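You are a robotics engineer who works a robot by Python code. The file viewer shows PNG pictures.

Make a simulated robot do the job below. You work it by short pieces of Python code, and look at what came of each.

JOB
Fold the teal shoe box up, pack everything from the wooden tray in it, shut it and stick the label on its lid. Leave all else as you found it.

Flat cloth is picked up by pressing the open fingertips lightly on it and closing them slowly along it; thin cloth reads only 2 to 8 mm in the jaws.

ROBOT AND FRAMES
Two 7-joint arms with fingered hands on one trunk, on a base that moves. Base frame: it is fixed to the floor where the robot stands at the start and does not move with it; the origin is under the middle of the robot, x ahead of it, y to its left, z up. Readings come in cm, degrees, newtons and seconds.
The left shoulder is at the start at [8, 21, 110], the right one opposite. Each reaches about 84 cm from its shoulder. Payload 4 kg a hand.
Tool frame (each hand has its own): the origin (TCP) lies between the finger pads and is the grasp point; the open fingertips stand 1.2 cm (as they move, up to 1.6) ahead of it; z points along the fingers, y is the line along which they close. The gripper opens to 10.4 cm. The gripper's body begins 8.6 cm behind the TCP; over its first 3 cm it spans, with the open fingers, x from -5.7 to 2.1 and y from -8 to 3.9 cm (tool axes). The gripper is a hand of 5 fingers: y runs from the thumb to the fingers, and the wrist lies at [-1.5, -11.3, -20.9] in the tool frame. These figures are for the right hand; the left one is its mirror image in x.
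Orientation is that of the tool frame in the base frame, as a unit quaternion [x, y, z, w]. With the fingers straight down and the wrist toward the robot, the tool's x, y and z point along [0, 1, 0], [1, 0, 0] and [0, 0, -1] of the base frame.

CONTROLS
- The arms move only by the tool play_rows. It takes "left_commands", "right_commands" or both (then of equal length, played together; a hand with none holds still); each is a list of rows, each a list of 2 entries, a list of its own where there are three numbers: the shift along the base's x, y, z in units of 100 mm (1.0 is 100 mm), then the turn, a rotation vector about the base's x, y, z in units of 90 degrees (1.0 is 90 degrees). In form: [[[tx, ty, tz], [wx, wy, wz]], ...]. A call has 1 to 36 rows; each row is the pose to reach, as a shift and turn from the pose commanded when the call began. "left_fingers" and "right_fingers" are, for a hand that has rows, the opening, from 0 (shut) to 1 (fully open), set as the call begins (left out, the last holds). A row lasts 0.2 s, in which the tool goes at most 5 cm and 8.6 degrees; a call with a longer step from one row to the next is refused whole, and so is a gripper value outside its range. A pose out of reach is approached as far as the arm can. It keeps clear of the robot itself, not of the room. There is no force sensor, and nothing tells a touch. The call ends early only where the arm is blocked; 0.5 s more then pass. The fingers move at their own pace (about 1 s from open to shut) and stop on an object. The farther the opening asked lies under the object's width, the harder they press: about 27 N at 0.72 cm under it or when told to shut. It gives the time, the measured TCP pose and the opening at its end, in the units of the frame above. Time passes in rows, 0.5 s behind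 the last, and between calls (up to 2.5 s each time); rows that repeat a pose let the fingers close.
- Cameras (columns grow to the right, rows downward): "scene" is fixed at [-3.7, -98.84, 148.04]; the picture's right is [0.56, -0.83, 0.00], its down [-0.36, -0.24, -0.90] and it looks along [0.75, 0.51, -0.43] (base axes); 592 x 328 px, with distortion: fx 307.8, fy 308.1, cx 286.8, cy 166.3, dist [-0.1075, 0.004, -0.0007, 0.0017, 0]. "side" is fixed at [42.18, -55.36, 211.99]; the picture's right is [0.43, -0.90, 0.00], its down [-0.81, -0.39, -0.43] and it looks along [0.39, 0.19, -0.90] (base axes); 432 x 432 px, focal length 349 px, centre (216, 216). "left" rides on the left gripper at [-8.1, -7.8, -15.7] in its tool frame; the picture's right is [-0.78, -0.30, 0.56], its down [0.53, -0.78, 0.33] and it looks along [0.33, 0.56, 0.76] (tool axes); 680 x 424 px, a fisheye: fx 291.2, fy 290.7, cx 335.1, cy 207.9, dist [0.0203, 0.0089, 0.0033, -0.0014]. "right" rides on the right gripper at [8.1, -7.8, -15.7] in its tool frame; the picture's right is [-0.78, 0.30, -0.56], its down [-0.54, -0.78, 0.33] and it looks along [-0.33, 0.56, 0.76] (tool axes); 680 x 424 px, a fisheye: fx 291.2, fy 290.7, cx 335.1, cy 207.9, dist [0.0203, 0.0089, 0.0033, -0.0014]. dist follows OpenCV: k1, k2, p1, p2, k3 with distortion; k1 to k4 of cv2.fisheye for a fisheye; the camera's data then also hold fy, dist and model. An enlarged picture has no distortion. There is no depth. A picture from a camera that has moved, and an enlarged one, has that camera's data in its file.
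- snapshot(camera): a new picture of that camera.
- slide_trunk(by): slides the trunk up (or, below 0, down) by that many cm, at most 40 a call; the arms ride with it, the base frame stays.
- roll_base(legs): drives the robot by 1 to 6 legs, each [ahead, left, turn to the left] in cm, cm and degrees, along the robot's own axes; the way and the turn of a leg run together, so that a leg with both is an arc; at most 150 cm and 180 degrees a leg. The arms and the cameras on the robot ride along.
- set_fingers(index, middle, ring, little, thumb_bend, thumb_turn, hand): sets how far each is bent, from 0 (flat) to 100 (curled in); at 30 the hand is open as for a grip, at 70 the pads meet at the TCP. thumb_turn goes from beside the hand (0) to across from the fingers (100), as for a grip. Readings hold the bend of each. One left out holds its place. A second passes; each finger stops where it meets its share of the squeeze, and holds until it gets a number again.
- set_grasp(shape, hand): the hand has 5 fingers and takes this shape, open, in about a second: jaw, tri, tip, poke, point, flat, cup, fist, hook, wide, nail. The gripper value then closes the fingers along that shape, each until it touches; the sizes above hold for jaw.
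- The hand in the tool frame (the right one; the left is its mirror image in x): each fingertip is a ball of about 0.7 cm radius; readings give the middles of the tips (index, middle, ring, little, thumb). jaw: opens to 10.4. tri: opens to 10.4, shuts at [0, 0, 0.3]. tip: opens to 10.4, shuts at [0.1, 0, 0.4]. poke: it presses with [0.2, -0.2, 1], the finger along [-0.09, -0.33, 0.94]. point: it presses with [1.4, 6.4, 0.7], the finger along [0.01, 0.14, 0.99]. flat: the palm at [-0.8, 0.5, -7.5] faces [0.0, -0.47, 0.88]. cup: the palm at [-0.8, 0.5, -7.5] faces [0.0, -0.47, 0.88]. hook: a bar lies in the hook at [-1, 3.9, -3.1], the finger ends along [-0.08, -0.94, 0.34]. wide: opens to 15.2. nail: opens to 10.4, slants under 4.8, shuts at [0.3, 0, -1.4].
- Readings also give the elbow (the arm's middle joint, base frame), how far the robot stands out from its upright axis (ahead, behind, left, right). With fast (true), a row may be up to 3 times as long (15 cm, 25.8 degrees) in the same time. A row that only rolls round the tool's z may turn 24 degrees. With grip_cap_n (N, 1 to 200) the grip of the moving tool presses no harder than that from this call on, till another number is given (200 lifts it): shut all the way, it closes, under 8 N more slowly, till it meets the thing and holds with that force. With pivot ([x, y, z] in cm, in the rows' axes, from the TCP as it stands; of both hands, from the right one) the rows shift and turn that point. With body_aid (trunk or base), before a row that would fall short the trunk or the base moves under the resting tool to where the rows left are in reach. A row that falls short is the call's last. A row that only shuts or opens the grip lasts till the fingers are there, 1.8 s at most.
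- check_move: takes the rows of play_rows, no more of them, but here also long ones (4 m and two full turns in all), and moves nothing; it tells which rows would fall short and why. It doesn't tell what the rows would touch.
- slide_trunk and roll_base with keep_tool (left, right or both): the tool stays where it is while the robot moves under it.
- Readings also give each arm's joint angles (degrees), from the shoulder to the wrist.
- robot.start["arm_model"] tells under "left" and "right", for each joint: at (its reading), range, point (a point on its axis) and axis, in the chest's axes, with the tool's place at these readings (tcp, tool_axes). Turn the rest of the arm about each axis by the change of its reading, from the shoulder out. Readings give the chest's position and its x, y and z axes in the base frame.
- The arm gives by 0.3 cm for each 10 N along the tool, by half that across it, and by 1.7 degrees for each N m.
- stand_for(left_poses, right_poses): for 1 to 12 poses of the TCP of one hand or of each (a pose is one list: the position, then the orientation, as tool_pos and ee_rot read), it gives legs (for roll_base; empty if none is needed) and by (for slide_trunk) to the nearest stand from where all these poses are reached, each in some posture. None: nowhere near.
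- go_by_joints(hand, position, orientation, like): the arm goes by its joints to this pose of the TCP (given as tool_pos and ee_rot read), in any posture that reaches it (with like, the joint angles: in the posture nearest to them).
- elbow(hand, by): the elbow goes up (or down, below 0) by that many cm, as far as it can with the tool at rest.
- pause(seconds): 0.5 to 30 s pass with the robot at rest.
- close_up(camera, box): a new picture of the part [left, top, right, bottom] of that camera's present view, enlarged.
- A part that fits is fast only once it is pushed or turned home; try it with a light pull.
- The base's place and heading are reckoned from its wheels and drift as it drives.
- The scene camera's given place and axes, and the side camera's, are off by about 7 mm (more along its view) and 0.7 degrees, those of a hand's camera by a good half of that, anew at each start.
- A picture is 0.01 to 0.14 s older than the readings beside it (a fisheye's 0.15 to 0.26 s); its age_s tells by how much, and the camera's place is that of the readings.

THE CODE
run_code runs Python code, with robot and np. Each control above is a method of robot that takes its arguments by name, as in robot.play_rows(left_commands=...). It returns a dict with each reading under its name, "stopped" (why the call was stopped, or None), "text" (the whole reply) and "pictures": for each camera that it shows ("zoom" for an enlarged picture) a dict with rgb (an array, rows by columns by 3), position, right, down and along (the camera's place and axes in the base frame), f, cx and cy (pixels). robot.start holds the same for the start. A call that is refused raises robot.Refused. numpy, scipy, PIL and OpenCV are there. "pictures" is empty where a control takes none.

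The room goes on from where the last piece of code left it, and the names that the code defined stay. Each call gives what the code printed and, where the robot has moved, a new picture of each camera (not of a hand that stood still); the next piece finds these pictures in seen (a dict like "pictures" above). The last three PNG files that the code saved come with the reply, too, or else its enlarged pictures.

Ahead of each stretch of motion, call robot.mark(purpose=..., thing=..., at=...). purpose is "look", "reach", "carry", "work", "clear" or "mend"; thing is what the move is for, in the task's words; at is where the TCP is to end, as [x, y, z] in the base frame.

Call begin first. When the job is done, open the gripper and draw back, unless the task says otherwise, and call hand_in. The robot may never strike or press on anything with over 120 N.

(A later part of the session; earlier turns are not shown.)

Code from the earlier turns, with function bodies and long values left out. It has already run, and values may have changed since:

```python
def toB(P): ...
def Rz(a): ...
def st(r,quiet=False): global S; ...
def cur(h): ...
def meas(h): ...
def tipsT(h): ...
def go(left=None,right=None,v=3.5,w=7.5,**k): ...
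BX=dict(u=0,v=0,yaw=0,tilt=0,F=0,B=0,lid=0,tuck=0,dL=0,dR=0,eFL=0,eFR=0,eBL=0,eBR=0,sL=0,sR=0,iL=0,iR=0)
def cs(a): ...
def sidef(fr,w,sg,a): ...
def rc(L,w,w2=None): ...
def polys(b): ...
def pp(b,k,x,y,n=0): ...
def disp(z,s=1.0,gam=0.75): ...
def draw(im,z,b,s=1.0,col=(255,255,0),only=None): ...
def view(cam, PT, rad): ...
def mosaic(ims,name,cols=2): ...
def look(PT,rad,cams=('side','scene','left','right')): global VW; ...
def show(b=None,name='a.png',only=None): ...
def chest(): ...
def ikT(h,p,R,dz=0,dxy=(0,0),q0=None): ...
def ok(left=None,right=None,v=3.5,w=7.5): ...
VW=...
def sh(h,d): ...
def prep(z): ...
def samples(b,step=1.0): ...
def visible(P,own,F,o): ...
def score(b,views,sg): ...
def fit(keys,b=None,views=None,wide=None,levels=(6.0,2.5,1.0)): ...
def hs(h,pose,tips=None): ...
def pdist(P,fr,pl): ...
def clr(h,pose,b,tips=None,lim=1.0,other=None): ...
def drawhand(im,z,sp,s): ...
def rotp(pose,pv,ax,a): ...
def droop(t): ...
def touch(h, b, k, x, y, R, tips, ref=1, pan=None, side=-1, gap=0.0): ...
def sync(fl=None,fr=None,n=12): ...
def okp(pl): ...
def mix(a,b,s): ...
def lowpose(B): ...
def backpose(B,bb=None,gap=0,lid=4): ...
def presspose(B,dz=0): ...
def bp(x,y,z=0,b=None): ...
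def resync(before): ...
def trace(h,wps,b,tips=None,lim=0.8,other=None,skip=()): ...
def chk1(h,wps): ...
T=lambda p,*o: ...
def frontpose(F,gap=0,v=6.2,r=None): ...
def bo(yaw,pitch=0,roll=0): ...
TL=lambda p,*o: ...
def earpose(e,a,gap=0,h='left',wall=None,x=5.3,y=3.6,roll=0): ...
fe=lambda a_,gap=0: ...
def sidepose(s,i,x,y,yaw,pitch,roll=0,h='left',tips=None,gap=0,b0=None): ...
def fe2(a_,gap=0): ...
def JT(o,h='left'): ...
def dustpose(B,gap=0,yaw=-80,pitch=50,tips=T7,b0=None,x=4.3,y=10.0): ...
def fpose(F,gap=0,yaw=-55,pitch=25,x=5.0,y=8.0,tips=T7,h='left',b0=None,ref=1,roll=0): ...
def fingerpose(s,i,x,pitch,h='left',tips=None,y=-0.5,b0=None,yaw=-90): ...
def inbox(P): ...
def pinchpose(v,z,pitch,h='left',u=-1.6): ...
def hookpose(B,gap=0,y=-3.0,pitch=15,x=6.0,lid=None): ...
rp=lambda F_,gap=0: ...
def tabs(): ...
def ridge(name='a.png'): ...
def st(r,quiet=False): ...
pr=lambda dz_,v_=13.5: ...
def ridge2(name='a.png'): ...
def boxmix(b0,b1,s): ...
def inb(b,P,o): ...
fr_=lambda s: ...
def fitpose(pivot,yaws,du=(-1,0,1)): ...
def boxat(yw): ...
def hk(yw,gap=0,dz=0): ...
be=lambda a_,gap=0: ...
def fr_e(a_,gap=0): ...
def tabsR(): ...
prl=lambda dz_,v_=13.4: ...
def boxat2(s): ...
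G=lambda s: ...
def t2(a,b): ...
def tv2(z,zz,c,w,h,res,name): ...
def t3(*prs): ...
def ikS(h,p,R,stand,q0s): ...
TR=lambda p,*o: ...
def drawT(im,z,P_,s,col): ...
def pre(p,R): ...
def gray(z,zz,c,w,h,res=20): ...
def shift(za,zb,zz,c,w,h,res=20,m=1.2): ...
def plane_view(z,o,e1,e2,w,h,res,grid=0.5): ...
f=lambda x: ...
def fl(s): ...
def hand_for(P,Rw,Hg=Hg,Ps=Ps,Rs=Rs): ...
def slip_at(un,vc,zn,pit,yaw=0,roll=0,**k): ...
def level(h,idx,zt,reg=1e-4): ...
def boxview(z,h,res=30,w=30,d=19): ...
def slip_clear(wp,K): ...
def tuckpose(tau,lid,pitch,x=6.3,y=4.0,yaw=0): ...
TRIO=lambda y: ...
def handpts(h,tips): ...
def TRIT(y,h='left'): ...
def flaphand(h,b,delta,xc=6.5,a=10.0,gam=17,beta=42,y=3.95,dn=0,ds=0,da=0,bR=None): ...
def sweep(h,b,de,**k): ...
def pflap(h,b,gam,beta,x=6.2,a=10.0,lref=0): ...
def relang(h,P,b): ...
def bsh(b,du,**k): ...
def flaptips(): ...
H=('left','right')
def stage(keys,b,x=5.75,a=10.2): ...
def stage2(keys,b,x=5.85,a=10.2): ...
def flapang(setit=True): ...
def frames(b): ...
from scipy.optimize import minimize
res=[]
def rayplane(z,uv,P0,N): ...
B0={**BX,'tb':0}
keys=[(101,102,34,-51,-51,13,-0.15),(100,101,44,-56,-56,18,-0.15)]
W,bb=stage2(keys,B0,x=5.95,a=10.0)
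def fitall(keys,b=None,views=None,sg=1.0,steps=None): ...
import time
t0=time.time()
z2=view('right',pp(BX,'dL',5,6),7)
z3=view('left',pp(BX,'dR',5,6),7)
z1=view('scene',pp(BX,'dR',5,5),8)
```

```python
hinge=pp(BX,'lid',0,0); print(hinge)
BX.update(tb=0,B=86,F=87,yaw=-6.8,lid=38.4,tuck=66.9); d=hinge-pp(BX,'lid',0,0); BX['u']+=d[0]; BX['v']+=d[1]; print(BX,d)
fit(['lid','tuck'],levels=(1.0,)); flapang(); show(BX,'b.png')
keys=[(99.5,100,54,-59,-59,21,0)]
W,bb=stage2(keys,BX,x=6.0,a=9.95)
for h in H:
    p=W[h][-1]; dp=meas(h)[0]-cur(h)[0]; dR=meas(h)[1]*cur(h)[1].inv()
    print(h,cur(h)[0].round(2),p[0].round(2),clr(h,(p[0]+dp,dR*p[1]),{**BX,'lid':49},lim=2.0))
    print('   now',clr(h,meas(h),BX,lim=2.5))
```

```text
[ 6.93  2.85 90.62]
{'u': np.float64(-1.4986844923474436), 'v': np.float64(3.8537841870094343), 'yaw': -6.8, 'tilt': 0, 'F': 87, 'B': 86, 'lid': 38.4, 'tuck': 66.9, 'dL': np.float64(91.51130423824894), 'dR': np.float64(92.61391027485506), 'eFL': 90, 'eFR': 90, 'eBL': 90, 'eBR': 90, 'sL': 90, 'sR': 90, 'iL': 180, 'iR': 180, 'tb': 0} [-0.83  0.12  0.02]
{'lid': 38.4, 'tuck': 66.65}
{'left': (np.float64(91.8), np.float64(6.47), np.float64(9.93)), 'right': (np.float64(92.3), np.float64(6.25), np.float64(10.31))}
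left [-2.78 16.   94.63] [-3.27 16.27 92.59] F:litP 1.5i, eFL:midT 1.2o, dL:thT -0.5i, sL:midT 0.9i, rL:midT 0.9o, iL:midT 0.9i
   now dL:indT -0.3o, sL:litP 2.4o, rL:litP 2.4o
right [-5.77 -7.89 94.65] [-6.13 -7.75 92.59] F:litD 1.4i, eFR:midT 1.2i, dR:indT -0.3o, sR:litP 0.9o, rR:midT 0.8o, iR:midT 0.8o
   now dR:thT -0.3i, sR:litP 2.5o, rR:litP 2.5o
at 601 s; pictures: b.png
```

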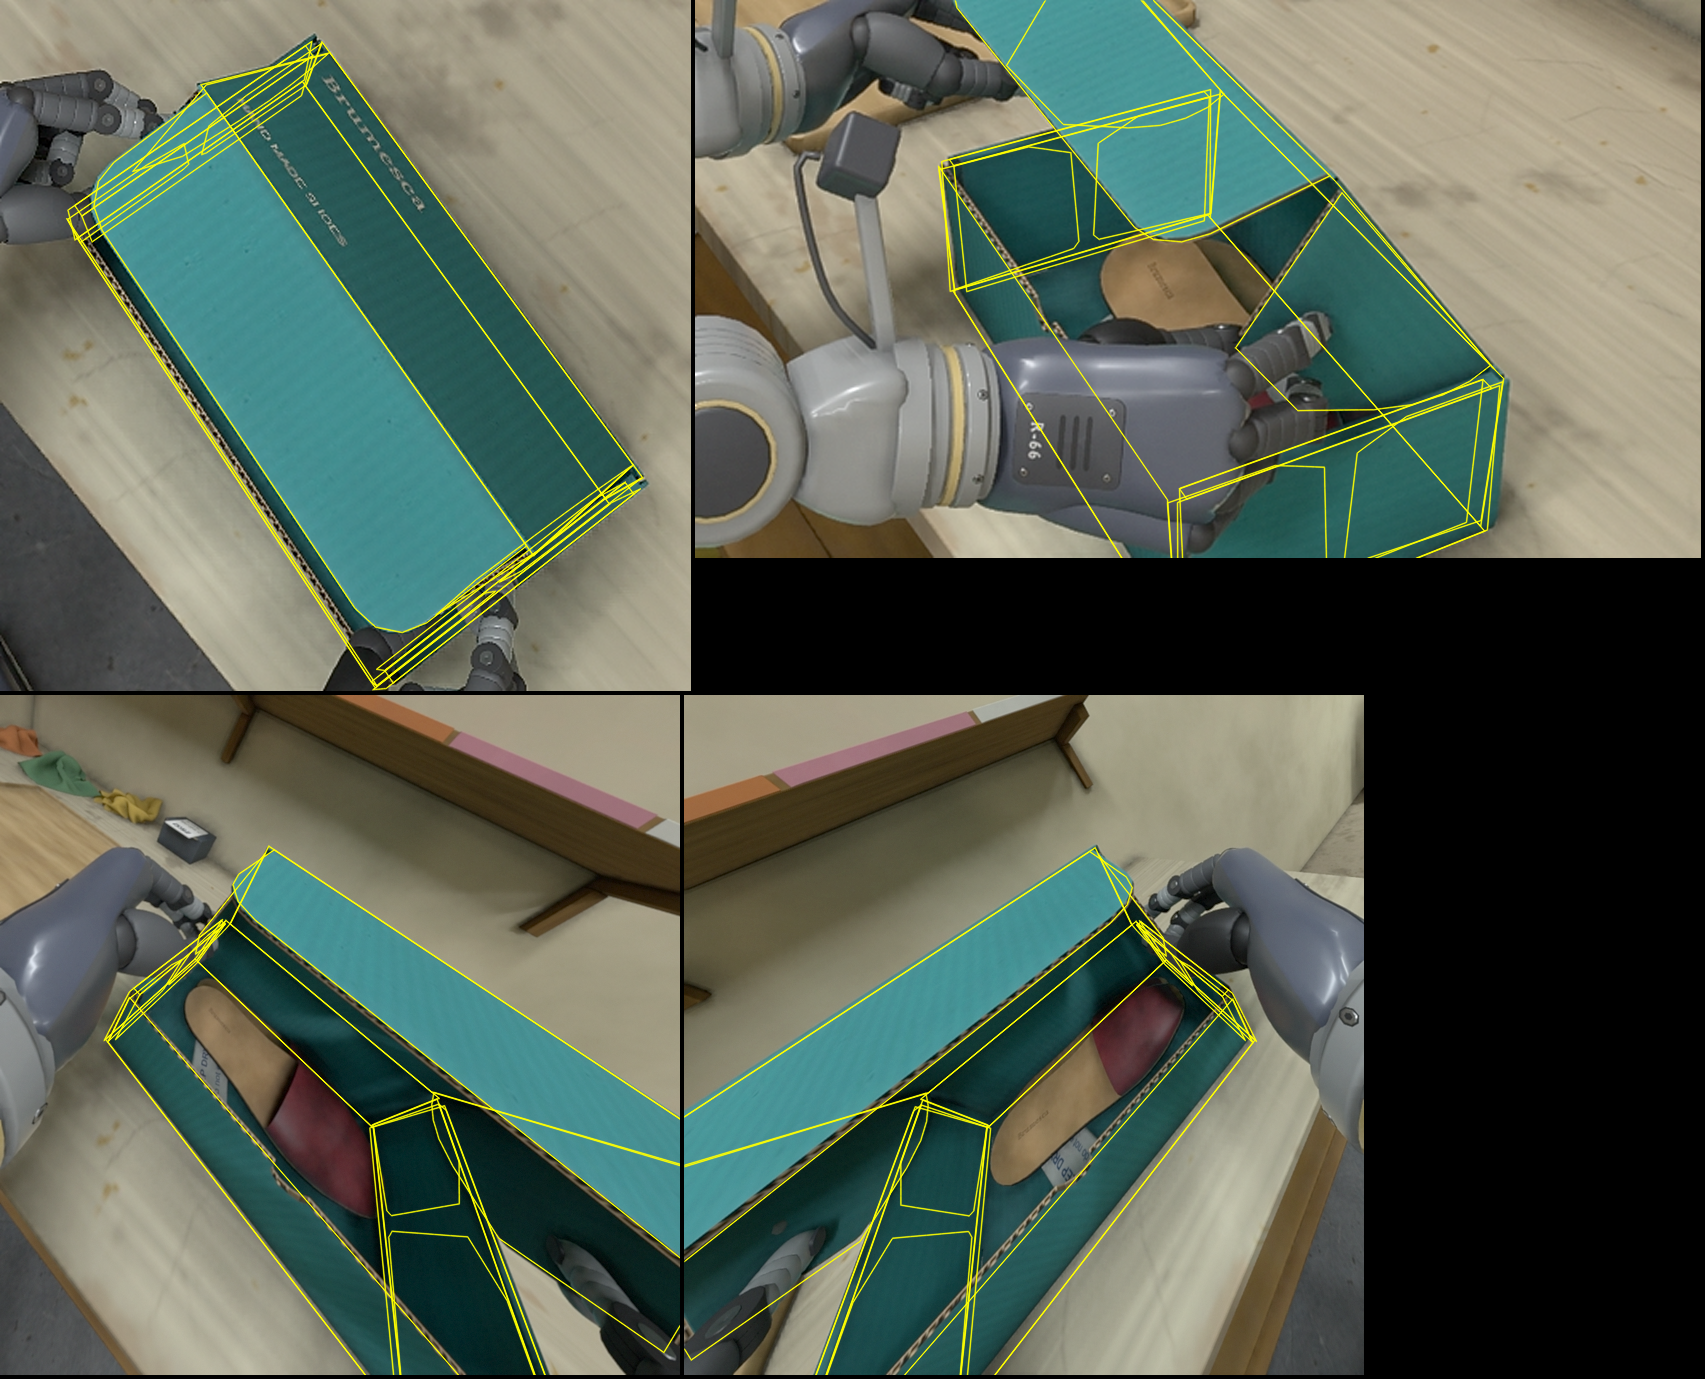

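```python
W,bb=stage2([(100,100.5,53.5,-59,-59,21,0)],BX,x=6.0,a=9.95)
robot.mark(purpose='work',thing='shoe box lid',at=toB(W['right'][-1][0]).round(1).tolist())
if ok(W['left'],W['right']):
    go(W['left'],W['right'],v=0.6,w=2.0)
BX.update(u=-1.22,B=88,lid=46)
look(np.array([BX['u'],BX['v'],90]),19)
fit(['lid','tuck'],wide={'lid':(38,54)},levels=(2.5,1.0)); flapang(); show(BX,'b.png')
z2=view('right',pp(BX,'dL',5,6),7)
z3=view('left',pp(BX,'dR',5,6),7)
z1=view('scene',pp(BX,'dR',5,5),8)
mosaic([disp(z2,1.0),disp(z3,1.0),disp(z1,1.6)],'a.png')
```

```text
t 602.8
  left [-3.26 16.84 93.42] err [-0.    0.63  0.73] [-0.3 -1.3  2.1] open 0.0 bend [ 62  70 100 100  71 100] q [  80   21 -129  118  -60  -73  141] elb [-39.  44.  88.]
  right [-6.17 -8.09 93.18] err [-0.07 -0.39  0.48] [-0.5 -0.5 -1.5] open 0.02 bend [ 63  71 100 100  69  99] q [ 40 -26 -50 120 -55 -26 102] elb [-58.  -0.  89.]
{'lid': 45.12, 'tuck': 68.03}
{'left': (np.float64(93.6), np.float64(6.57), np.float64(9.77)), 'right': (np.float64(96.2), np.float64(6.41), np.float64(9.71))}
at 603 s; pictures: scene, right, left, side, b.png, a.png
```

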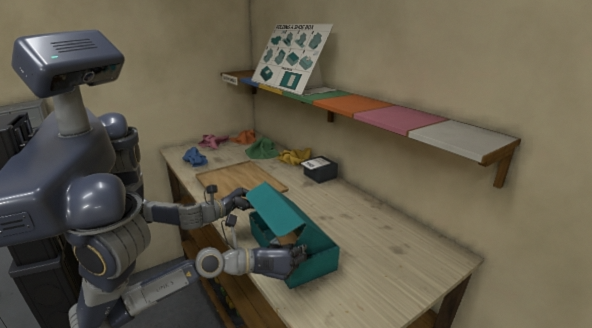

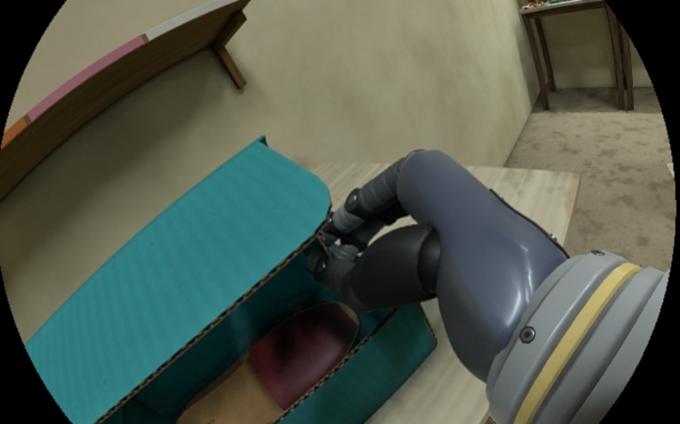

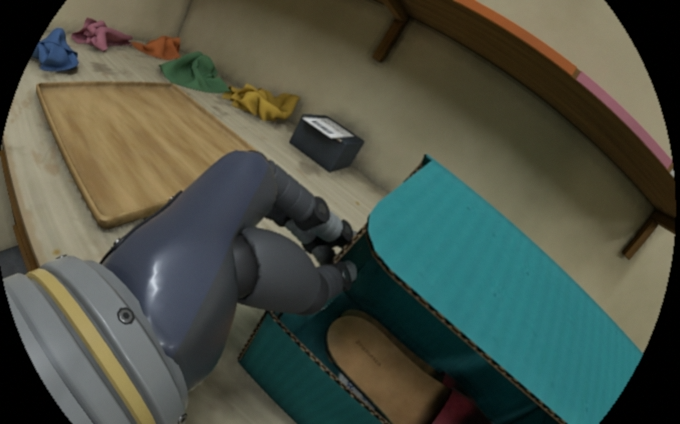

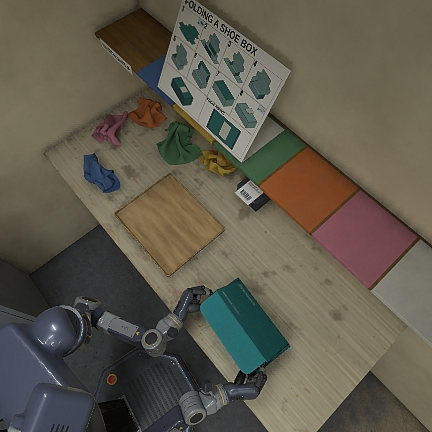

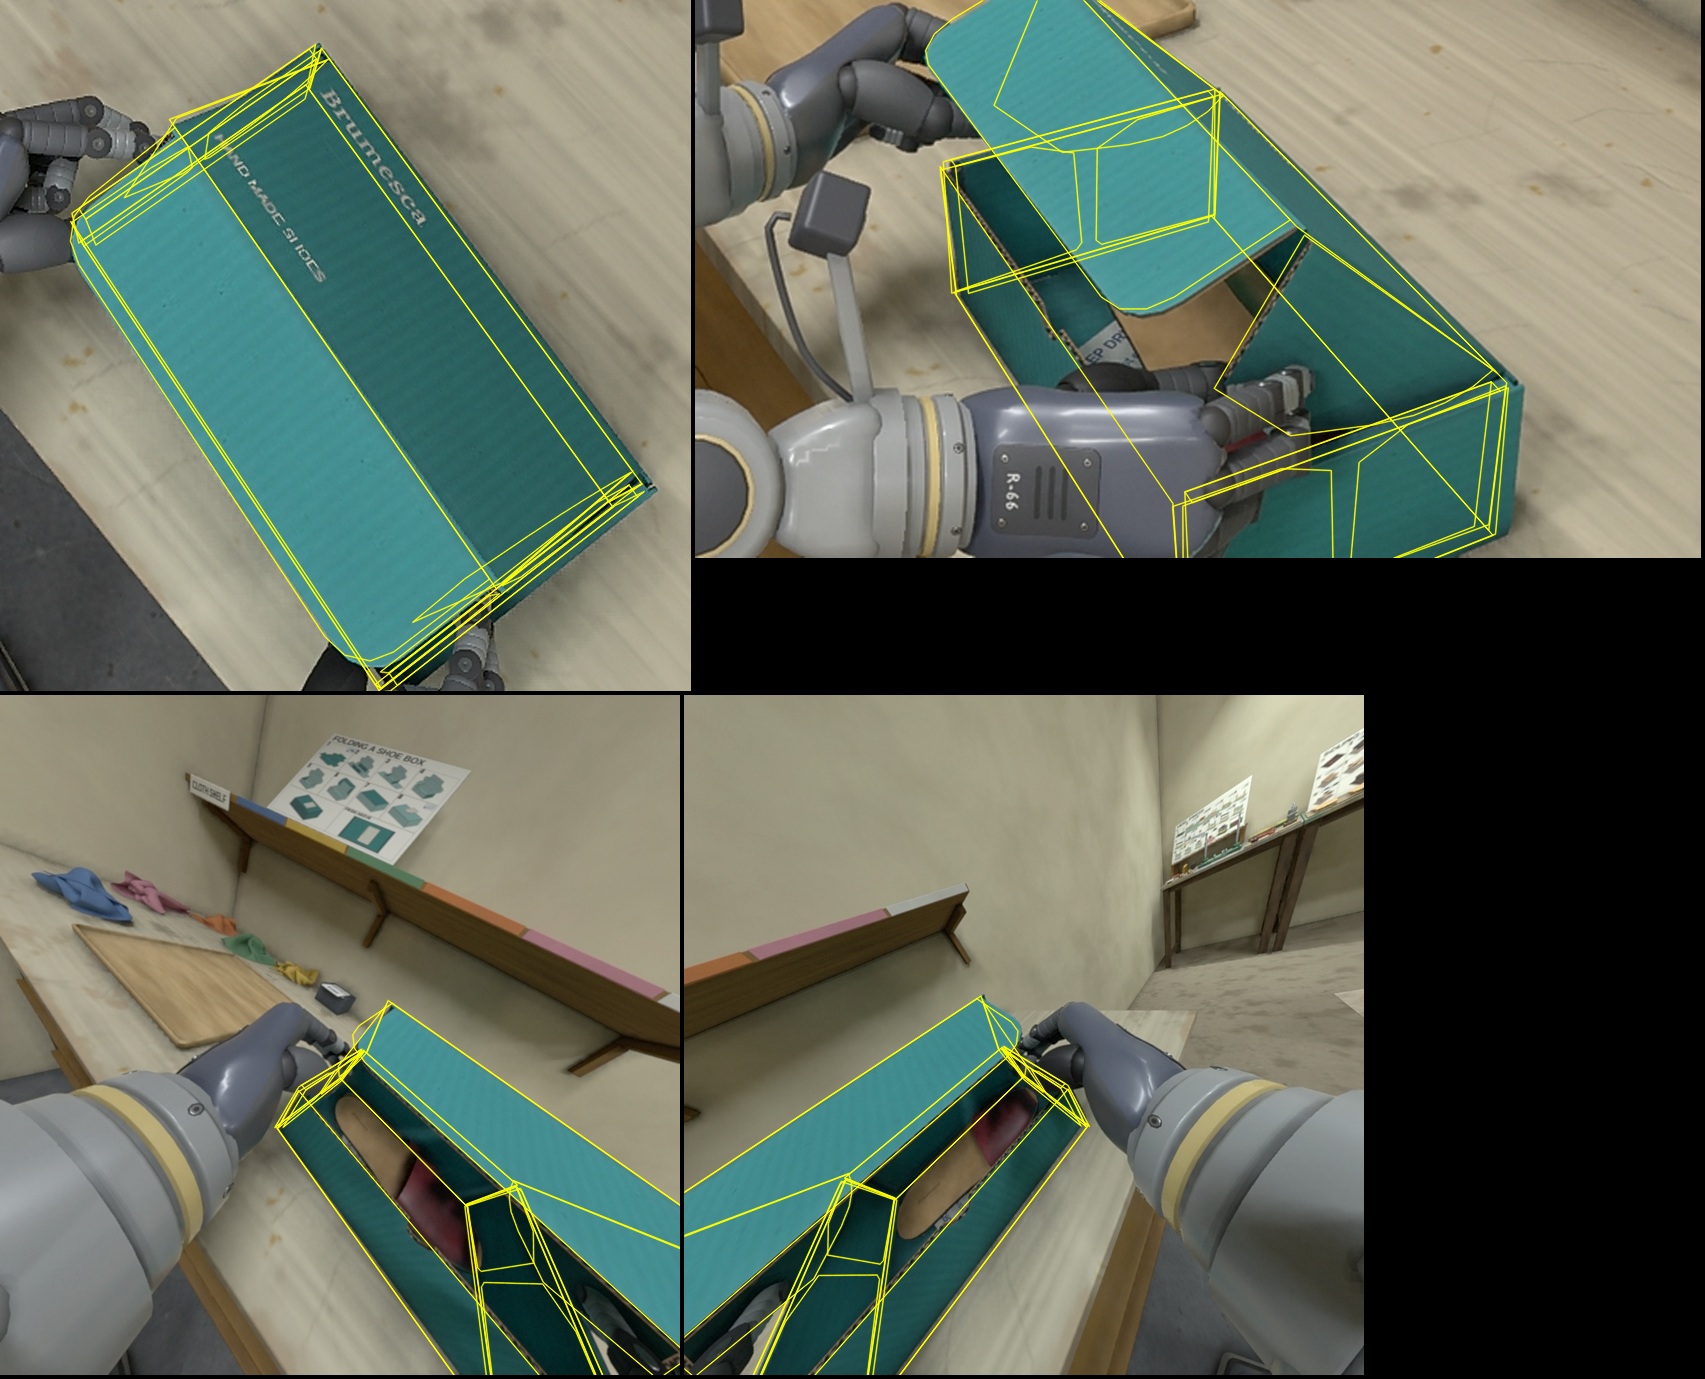

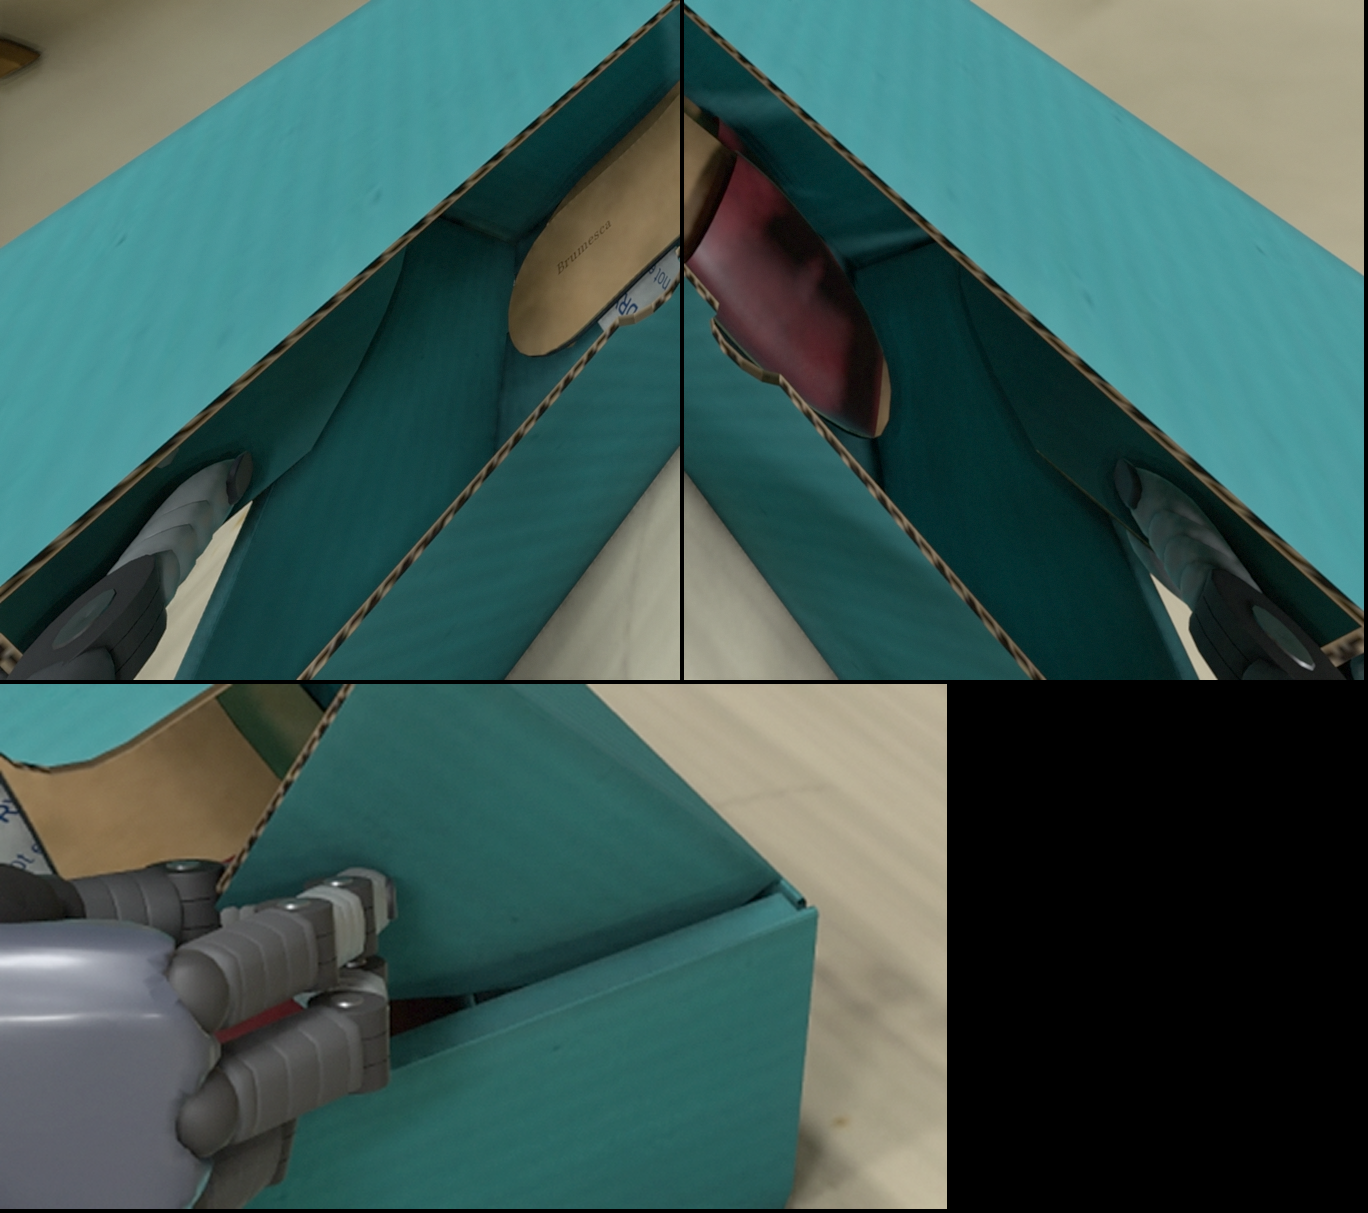

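```python
fit(['v','yaw','u','lid','tuck'],levels=(2.5,1.0)); flapang(); show(BX,'b.png')
def lidpose(h,b,a,y,R,n=0.0,tips=None):
    # lowest fingertip ball touches the lid's outer face, n cm above it
    fr=frames(b)['lid'][0]; T_=R.apply((TRIT(0.85,h) if tips is None else tips)[[0,1,4]]); c=T_.mean(0)
    out=-fr[3]; d=((T_-c)@out).min()
    return fr[0]+a*fr[1]+y*fr[2]+out*(0.72+0.12-d+n)-c,R
oth=hs('left',meas('left'))
for yaw in (30,45,60,75):
  for pitch in (10,25,40):
    for roll in (0,):
        R=bo(yaw,pitch,roll); s=''; q=None
        for eps,a in((47,9.5),(28,8),(-2,8.5)):
            b={**BX,'lid':180-BX['B']-eps}; p=lidpose('right',b,a,-1.5,R); q,e,mg,pts=ikT('right',*p,q0=q)
            s+=' | e%.1f m%.0f %s'%(e,mg,clr('right',p,b,TRIT(0.85,'right'),lim=1.0,other=oth if eps>40 else None))
        print(yaw,pitch,roll,np.round(q),pts[3].round(),s)
```

```text
{'v': 3.45, 'yaw': -5.92, 'u': -0.98, 'lid': 45.75, 'tuck': 66.4}
{'left': (np.float64(89.9), np.float64(6.52), np.float64(9.91)), 'right': (np.float64(99.6), np.float64(6.7), np.float64(10.11))}
30 10 0 [ 36.  61. -78. 104.  41. -66.  30.] [-31. -29. 100.]  | e0.0 m43 lid:thD -0.2o, tuck:thB -0.1o | e0.0 m47 lid:thT -0.1o | e0.0 m43 lid:thT -0.1o
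30 25 0 [ 36.  27. -59. 111.  24. -61.   4.] [-40. -20.  88.]  | e0.0 m40 lid:thB -1.3i, tuck:thB -0.9o | e0.0 m38 lid:thT -0.1o | e0.0 m36 lid:thT -0.1o
30 40 0 [ 17.   5. -29. 112.  31. -44. -25.] [-47. -11.  85.]  | e0.0 m36 lid:thB -0.9i, tuck:thB -1.4o | e0.0 m35 lid:thB -1.2o, tuck:thB 0.1o | e0.0 m35 lid:thT -0.1o
45 10 0 [ 38.  60. -74.  99.  57. -62.   5.] [-31. -29. 100.]  | e0.0 m45 lid:thT -0.1o, tuck:thB 0.5i | e0.0 m51 lid:thT -0.1o | e0.0 m48 lid:thT -0.1o
45 25 0 [ 41.  34. -59. 105.  50. -59. -16.] [-39. -23.  90.]  | e0.0 m45 lid:thB -0.9o, tuck:thB -0.3i | e0.0 m45 lid:thT -0.1o | e0.0 m42 lid:thT -0.1o
45 40 0 [ 14.  12. -16. 105.  56. -58. -47.] [-44. -12.  85.]  | e0.0 m44 lid:thB -1.5o, tuck:thB -1.3i | e0.0 m43 lid:thB -0.8o, tuck:thB 0.9i | e0.0 m42 lid:thT -0.1o
60 10 0 [ 37.  60. -70.  92.  74. -63. -19.] [-31. -29. 100.]  | e0.0 m43 lid:thT -0.1o | e0.0 m49 lid:thT -0.1o | e0.0 m52 lid:thT -0.1o
60 25 0 [ 41.  42. -60.  95.  73. -61. -35.] [-36. -25.  92.]  | e0.0 m43 lid:thB -0.3o, tuck:thB 0.7i | e0.0 m51 lid:thT -0.1o | e0.0 m52 lid:thT -0.1o
60 40 0 [ 31.  23. -34.  94.  76. -65. -57.] [-40. -17.  87.]  | e0.0 m38 lid:thB -1.3i, tuck:thB -0.2o | e0.0 m46 lid:thB -0.3o | e0.0 m50 lid:thT -0.1o
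75 10 0 [ 33.  62. -67.  82.  88. -70. -40.] [-29. -28. 101.]  | e0.0 m38 lid:indT 0.0o | e0.0 m42 lid:thT -0.0o | e0.0 m45 lid:thT -0.1o
75 25 0 [ 37.  49. -57.  83.  91. -69. -53.] [-33. -26.  95.]  | e0.0 m38 lid:thT -0.1o | e0.0 m44 lid:thT -0.1o | e0.0 m46 lid:thT -0.1o
75 40 0 [-107.  -59.   92.   86.  -49.   47.  102.] [-46. -35. 100.]  | e18.0 m0 lid:thB -0.5o | e17.3 m0 lid:thT -0.1o | e14.9 m0 lid:thT -0.1o
at 603 s; pictures: b.png
```

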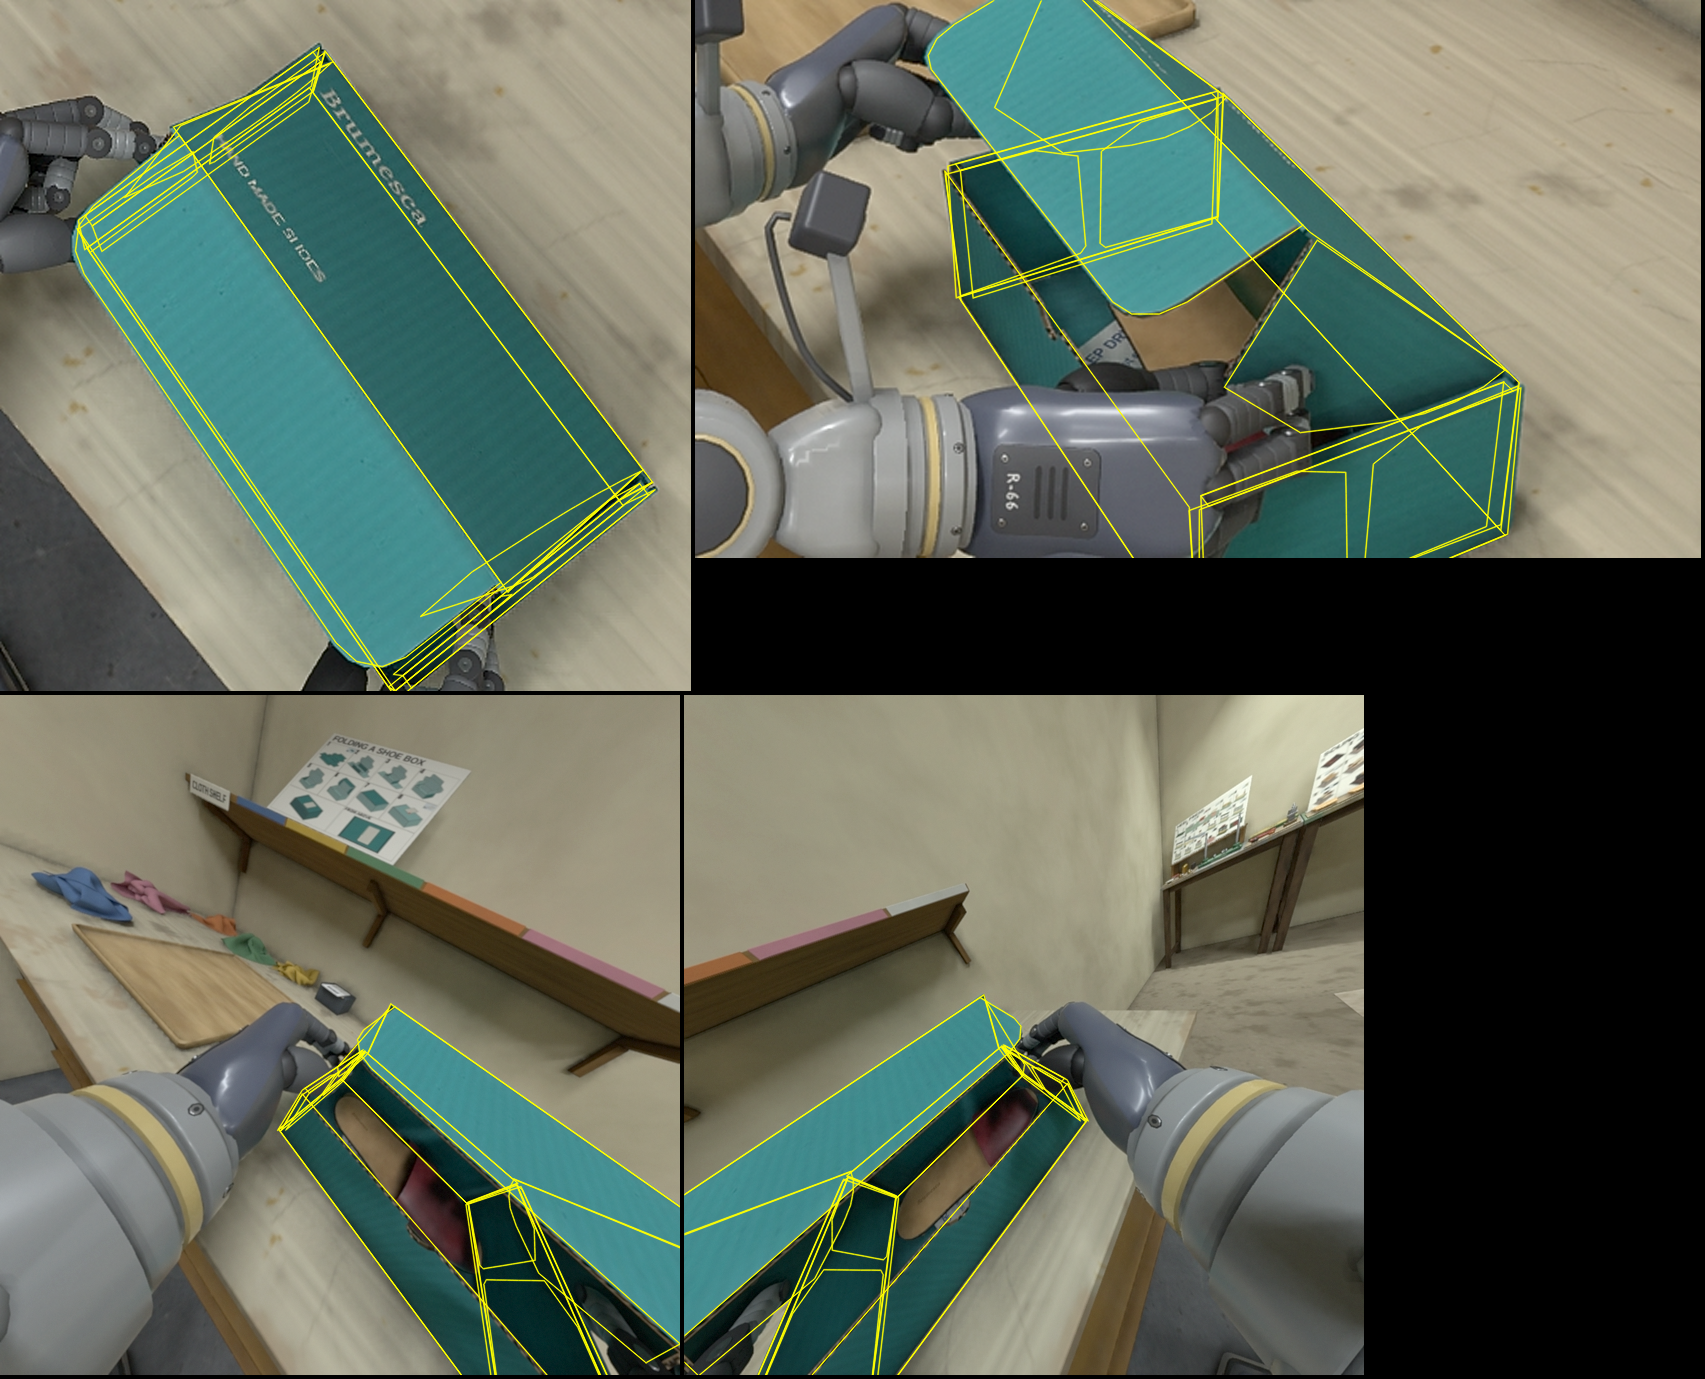

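```python
BX.update(v=3.55,yaw=-6.1,u=-1.05,lid=45.7); flapang()
def bv(x,y,z): return Rz(BX['yaw']).apply([x,y,z])
p0,R0=meas('right'); print(inbox(tipsT('right')).round(2), Rz(-BX['yaw']).apply(R0.as_matrix().T).round(2))
RLID=bo(60,10)
w1=[(p0+bv(-0.2,-0.1,0.35),R0)]
w2=[(p0+bv(-4.6,-0.6,1.3),R0),(p0+bv(-6.0,-5.5,2.0),R0)]
pe=lidpose('right',BX,10.0,-1.5,RLID,n=2.0)
print(inbox(pe[0]),np.degrees((RLID*R0.inv()).magnitude()))
w3=[(bp(-6.5,-21,18.5),mix((p0,R0),pe,0.25)[1]),(bp(-1.5,-16,24),mix((p0,R0),pe,0.6)[1]),(bp(2.5,-7,22.5),mix((p0,R0),pe,0.92)[1]),pe]
oth=hs('left',meas('left'))
for nm,b in(('now',{**BX,'dR':89}),('shift',{**BX,'v':BX['v']-1.0,'lid':43,'dR':89})):
    print(nm); print(trace('right',w1+w2+w3,b,TRIT(2.3,'right'),lim=0.9,other=oth))
print(ok(None,w1+w2+w3))
q=None
for p in w1+w2+w3:
    q,e,mg,pts=ikT('right',*p,q0=q); print(np.round(q),round(e,2),round(mg),pts[3].round(),pts[5].round())
```

```text
{'left': (np.float64(90.8), np.float64(6.5), np.float64(9.87)), 'right': (np.float64(98.8), np.float64(6.6), np.float64(10.02))}
[[ -2.66 -12.56  11.87]
 [ -3.53 -12.63  10.25]
 [-10.21 -14.84  11.  ]
 [-11.1  -15.33  10.02]
 [ -3.79 -11.32  11.6 ]] [[ 0.23  0.33  0.92]
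 [ 0.44 -0.87  0.2 ]
 [ 0.87  0.36 -0.35]]
[ 3.51 -1.79 18.44] 121.87197762189984
now
   r 0 / 33 dR:indT -0.3o, sR:litD 0.8o
   r 1 / 33 dR:indT 0.0o
   r 2 / 33 dR:indT 0.3o
False
shift
   r 0 / 33 F:litD 0.3i, eFR:litD 0.5o, dR:midT -0.7o, sR:litP 0.1o, rR:litP 0.1o, iR:litP 0.6i
   r 1 / 33 F:litP 0.9o, dR:indT -0.7i, sR:litP 0.7o
   r 2 / 33 dR:indT -0.5o
   r 31 / 33 lid:thT 0.8o
   r 32 / 33 lid:thT 0.6o
False
True
[ 45. -28. -52. 121. -50. -24.  96.] 0.0 26 [-58.   2.  89.] [-30.  -4.  97.]
[ 35. -37. -42. 128. -52. -19.  96.] 0.0 19 [-63.   3.  92.] [-34.  -4.  98.]
[ 23. -34. -22. 133. -28. -20.  83.] 0.0 14 [-64.  -1.  91.] [-36.  -9.  99.]
[-23.  -6.  49. 131.  44. -54.  18.] 0.0 16 [-52.  -9.  86.] [-33. -20. 105.]
[ 45.  39. -28. 113.  62. -79.   4.] 0.0 34 [-38. -24.  91.] [-22. -25. 116.]
[ 40.  74. -58.  89.  86. -70. -13.] 0.0 45 [-30. -32. 106.] [ -9. -17. 122.]
[ 30.  74. -62.  82.  83. -69. -18.] 0.0 46 [-26. -29. 106.] [ -5. -11. 119.]
at 603 s; pictures: scene, side
```

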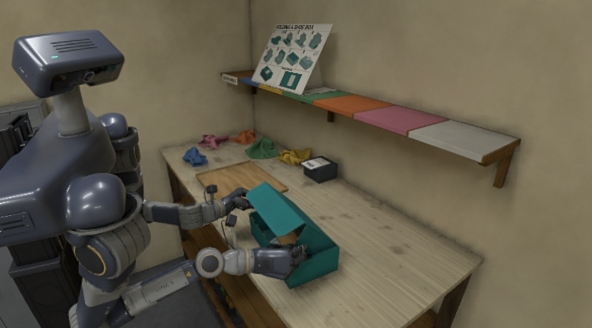

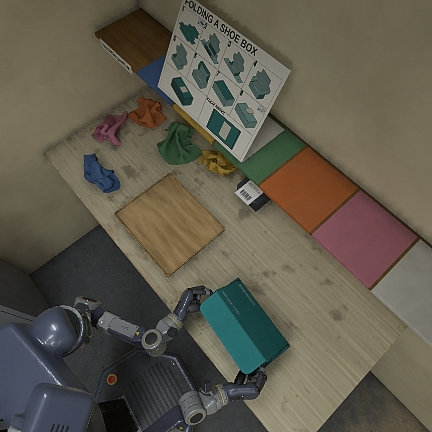

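```python
w1=[(p0+bv(-0.3,-1.0,0.5),R0)]
w2=[(p0+bv(-4.2,-1.5,1.4),R0),(p0+bv(-5.6,-6.0,2.4),R0)]
g=[trace('right',w1+w2,b,TRIT(2.7,'right'),lim=0.7,other=oth,skip=('dR:ind','dR:mid')) for b in({**BX,'dR':89},{**BX,'v':BX['v']-1.0,'lid':43,'dR':89})]
print(g)
robot.mark(purpose='clear',thing='shoe box dust flap',at=toB(w2[-1][0]).round(1).tolist())
if g[0] and ok(None,w1+w2):
    go(None,w1,v=0.4,w=2,rf=0.36,quiet=True)
    go(None,w2,v=1.8,w=5)
look(np.array([BX['u'],BX['v'],90]),19)
BX['dR']=89
fit(['v','yaw','u','lid','tuck'],levels=(2.5,1.0)); show(BX,'b.png')
```

```text
r 0 / 7 F:litD 0.6i, eFR:litD 0.7o, sR:litD 0.3o, rR:litP 0.3o
[True, True]
t 606.6
  left [-3.2  16.51 93.11] err [0.05 0.29 0.42] [-0.6 -0.9  1.2] open 0.0 bend [ 63  71 100 100  70 100] q [  80   21 -129  118  -59  -73  141] elb [-39.  43.  87.]
  right [-12.27 -13.15  95.6 ] err [0.11 0.31 0.02] [-0.1  0.1  0.1] open 3.79 bend [ 55  55  95  96  55 100] q [ 16 -32 -18 134 -33 -24  91] elb [-64.  -3.  91.]
{'v': 2.83, 'yaw': -8.86, 'u': -1.74, 'lid': 46.95, 'tuck': 64.9}
at 607 s; pictures: scene, right, left, side, b.png
```

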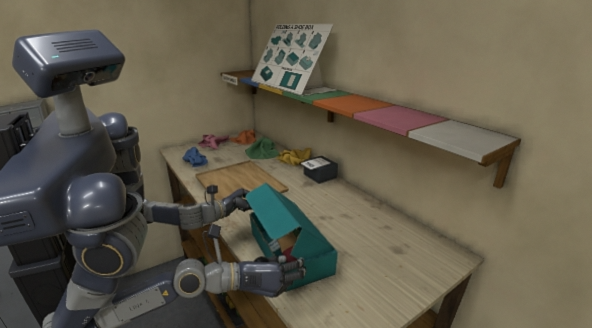

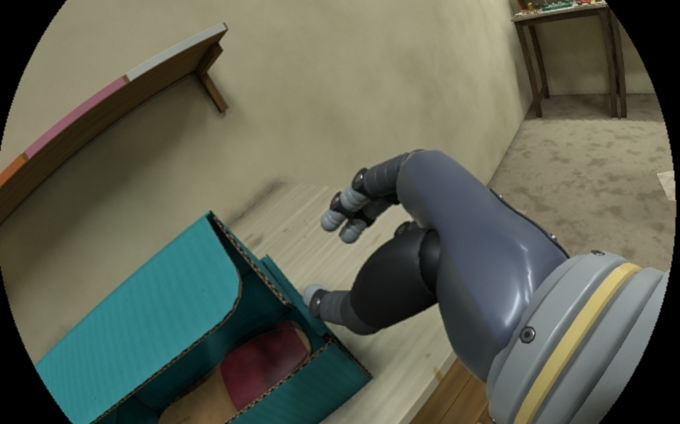

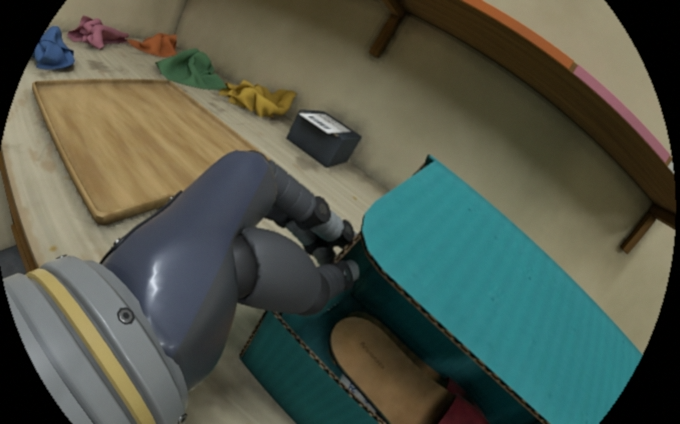

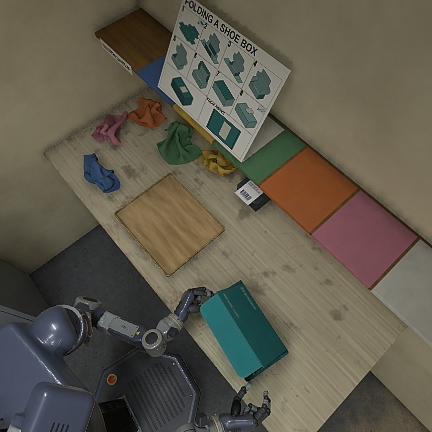

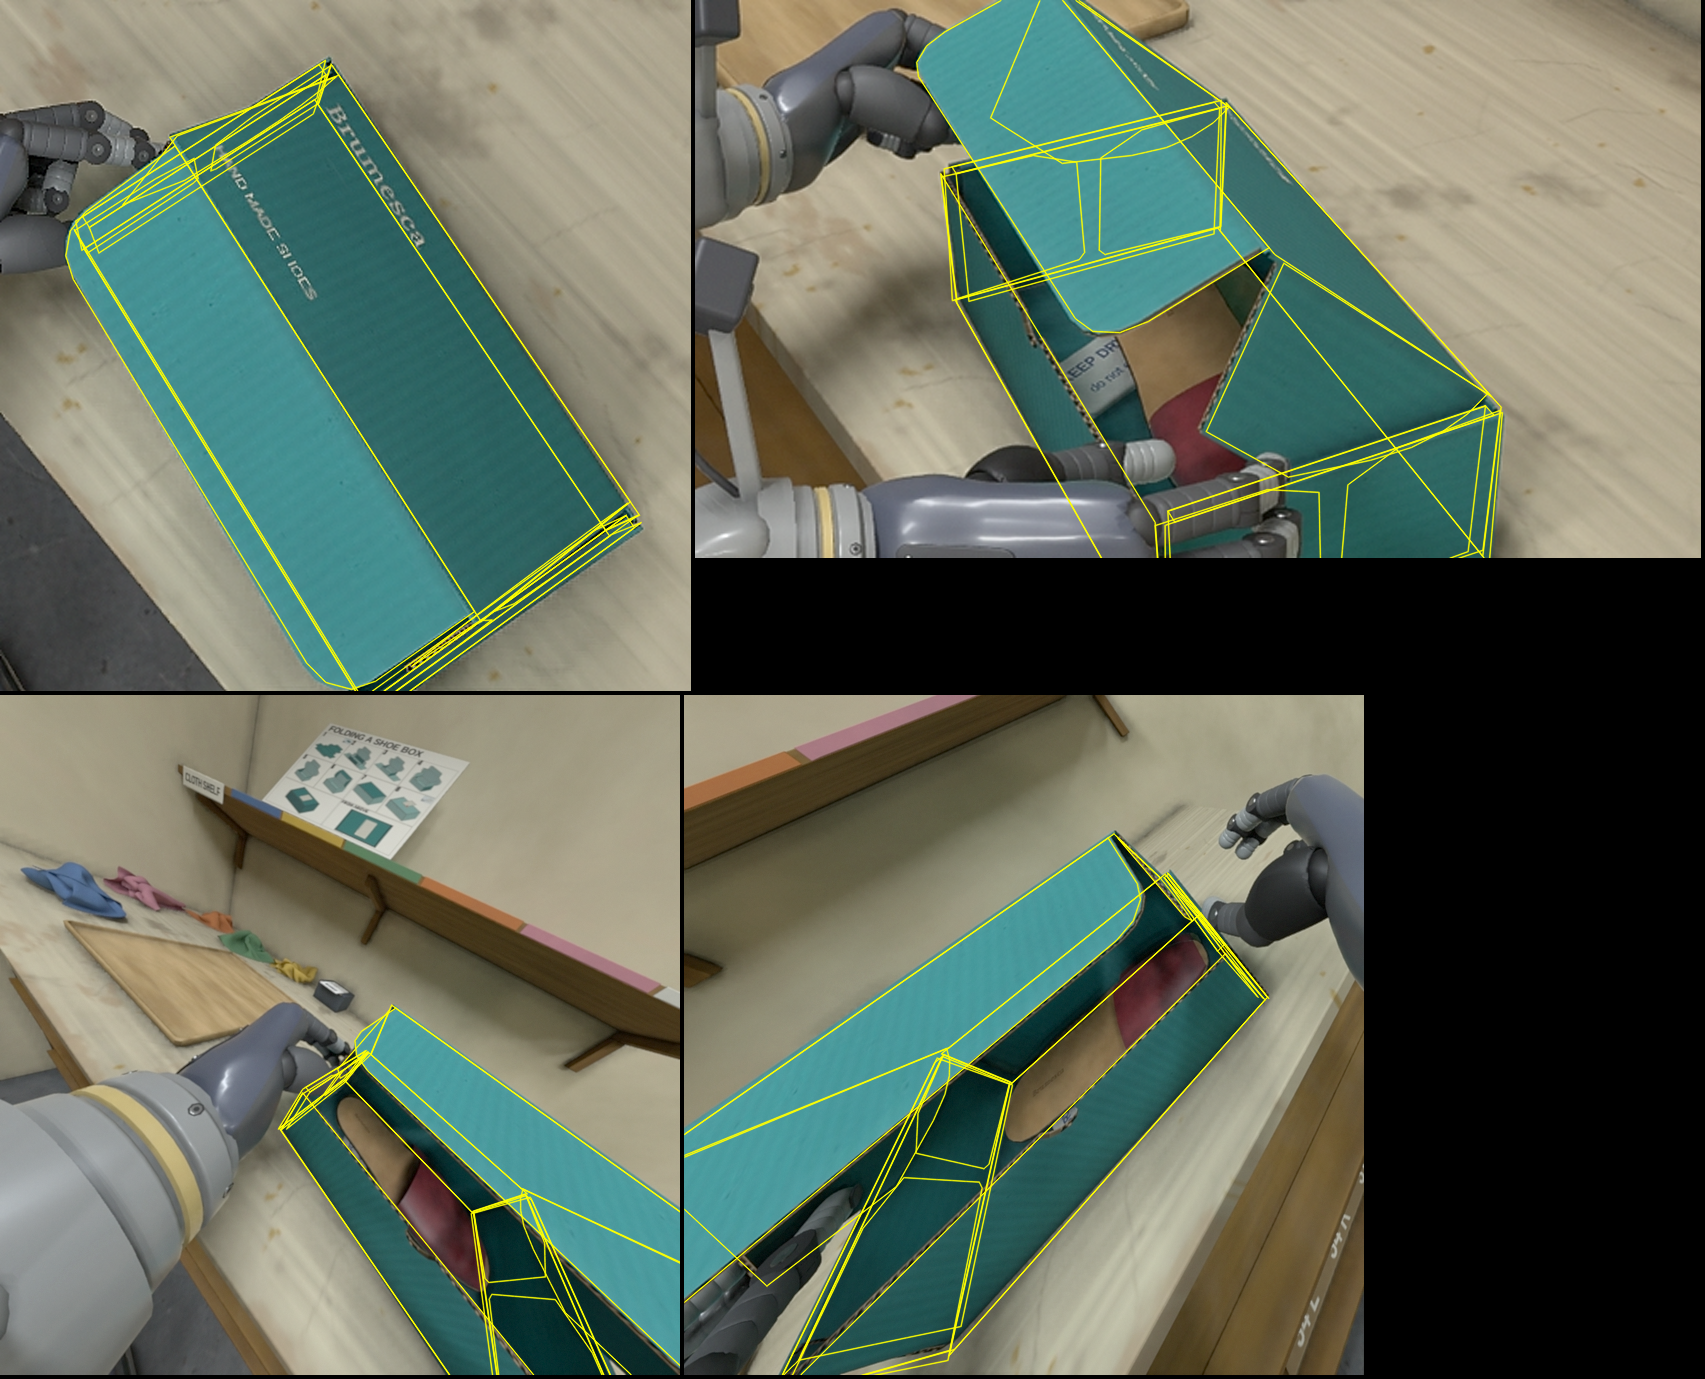

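```python
flapang(False)
p0,R0=cur('right'); RLID=bo(60,10)
pe=lidpose('right',BX,9.8,-1.0,RLID,n=2.0); pc=lidpose('right',BX,9.5,-1.0,RLID,n=0.05)
w3=[(bp(-6.5,-20.5,19),mix((p0,R0),pe,0.25)[1]),(bp(-1.5,-15.5,23.5),mix((p0,R0),pe,0.6)[1]),(bp(2.5,-7,22),mix((p0,R0),pe,0.92)[1]),pe]
oth=hs('left',meas('left'))
g=[trace('right',w3,BX,TRIT(y,'right'),lim=1.2,other=oth) for y in(2.7,0.85)]; print(g, inbox(pc[0]))
robot.mark(purpose='reach',thing='shoe box lid',at=toB(pc[0]).round(1).tolist())
if all(g) and ok(None,w3+[pc]):
    go(None,w3,v=3.2,w=7.5,rf=0.0)
    print(inbox(tipsT('right')).round(2)); print(np.round(S['right_fingertips'],2))
    look(np.array([BX['u'],BX['v'],90]),21)
    fit(['v','yaw','u','lid','tuck'],levels=(1.0,)); show(BX,'b.png')
    print(clr('right',meas('right'),BX,lim=3))
```

```text
{'left': (np.float64(88.8), np.float64(6.32), np.float64(9.8)), 'right': (np.float64(61.4), np.float64(8.87), np.float64(14.64))}
   r 18 / 28 lid:thT 1.2o
   r 26 / 28 lid:thT 1.2o
   r 27 / 28 lid:thT 1.0o
[True, True] [ 2.27 -1.29 16.6 ]
t 611.0
  left [-3.24 16.41 93.11] err [0.02 0.19 0.42] [-0.3 -0.8  1.1] open 0.0 bend [ 64  71 100 100  70 100] q [  80   21 -129  118  -59  -73  141] elb [-39.  43.  87.]
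  right [  1.7    1.11 100.36] err [0.24 0.09 0.15] [-0.1  0.2 -0. ] open 0.0 bend [ 71  72 100 100  74 100] q [ -15   53   14   86   27 -107  -40] elb [-25.  -7.  95.]
[[ 2.87 -0.53 18.03]
 [ 4.53 -1.56 18.16]
 [ 5.06 -3.74 24.7 ]
 [ 5.96 -4.6  25.24]
 [ 3.54 -1.19 18.22]]
[[ 1.01  0.1   0.33]
 [-0.95  0.06  0.19]
 [-2.48 -0.42 -6.53]
 [-3.7  -0.62 -7.12]
 [ 0.1  -0.1   0.1 ]]
{'v': 2.74, 'yaw': -9.64, 'u': -1.95, 'lid': 46.95, 'tuck': 65.65}
lid:indT 2.2o
at 611 s; pictures: scene, right, side, b.png
```

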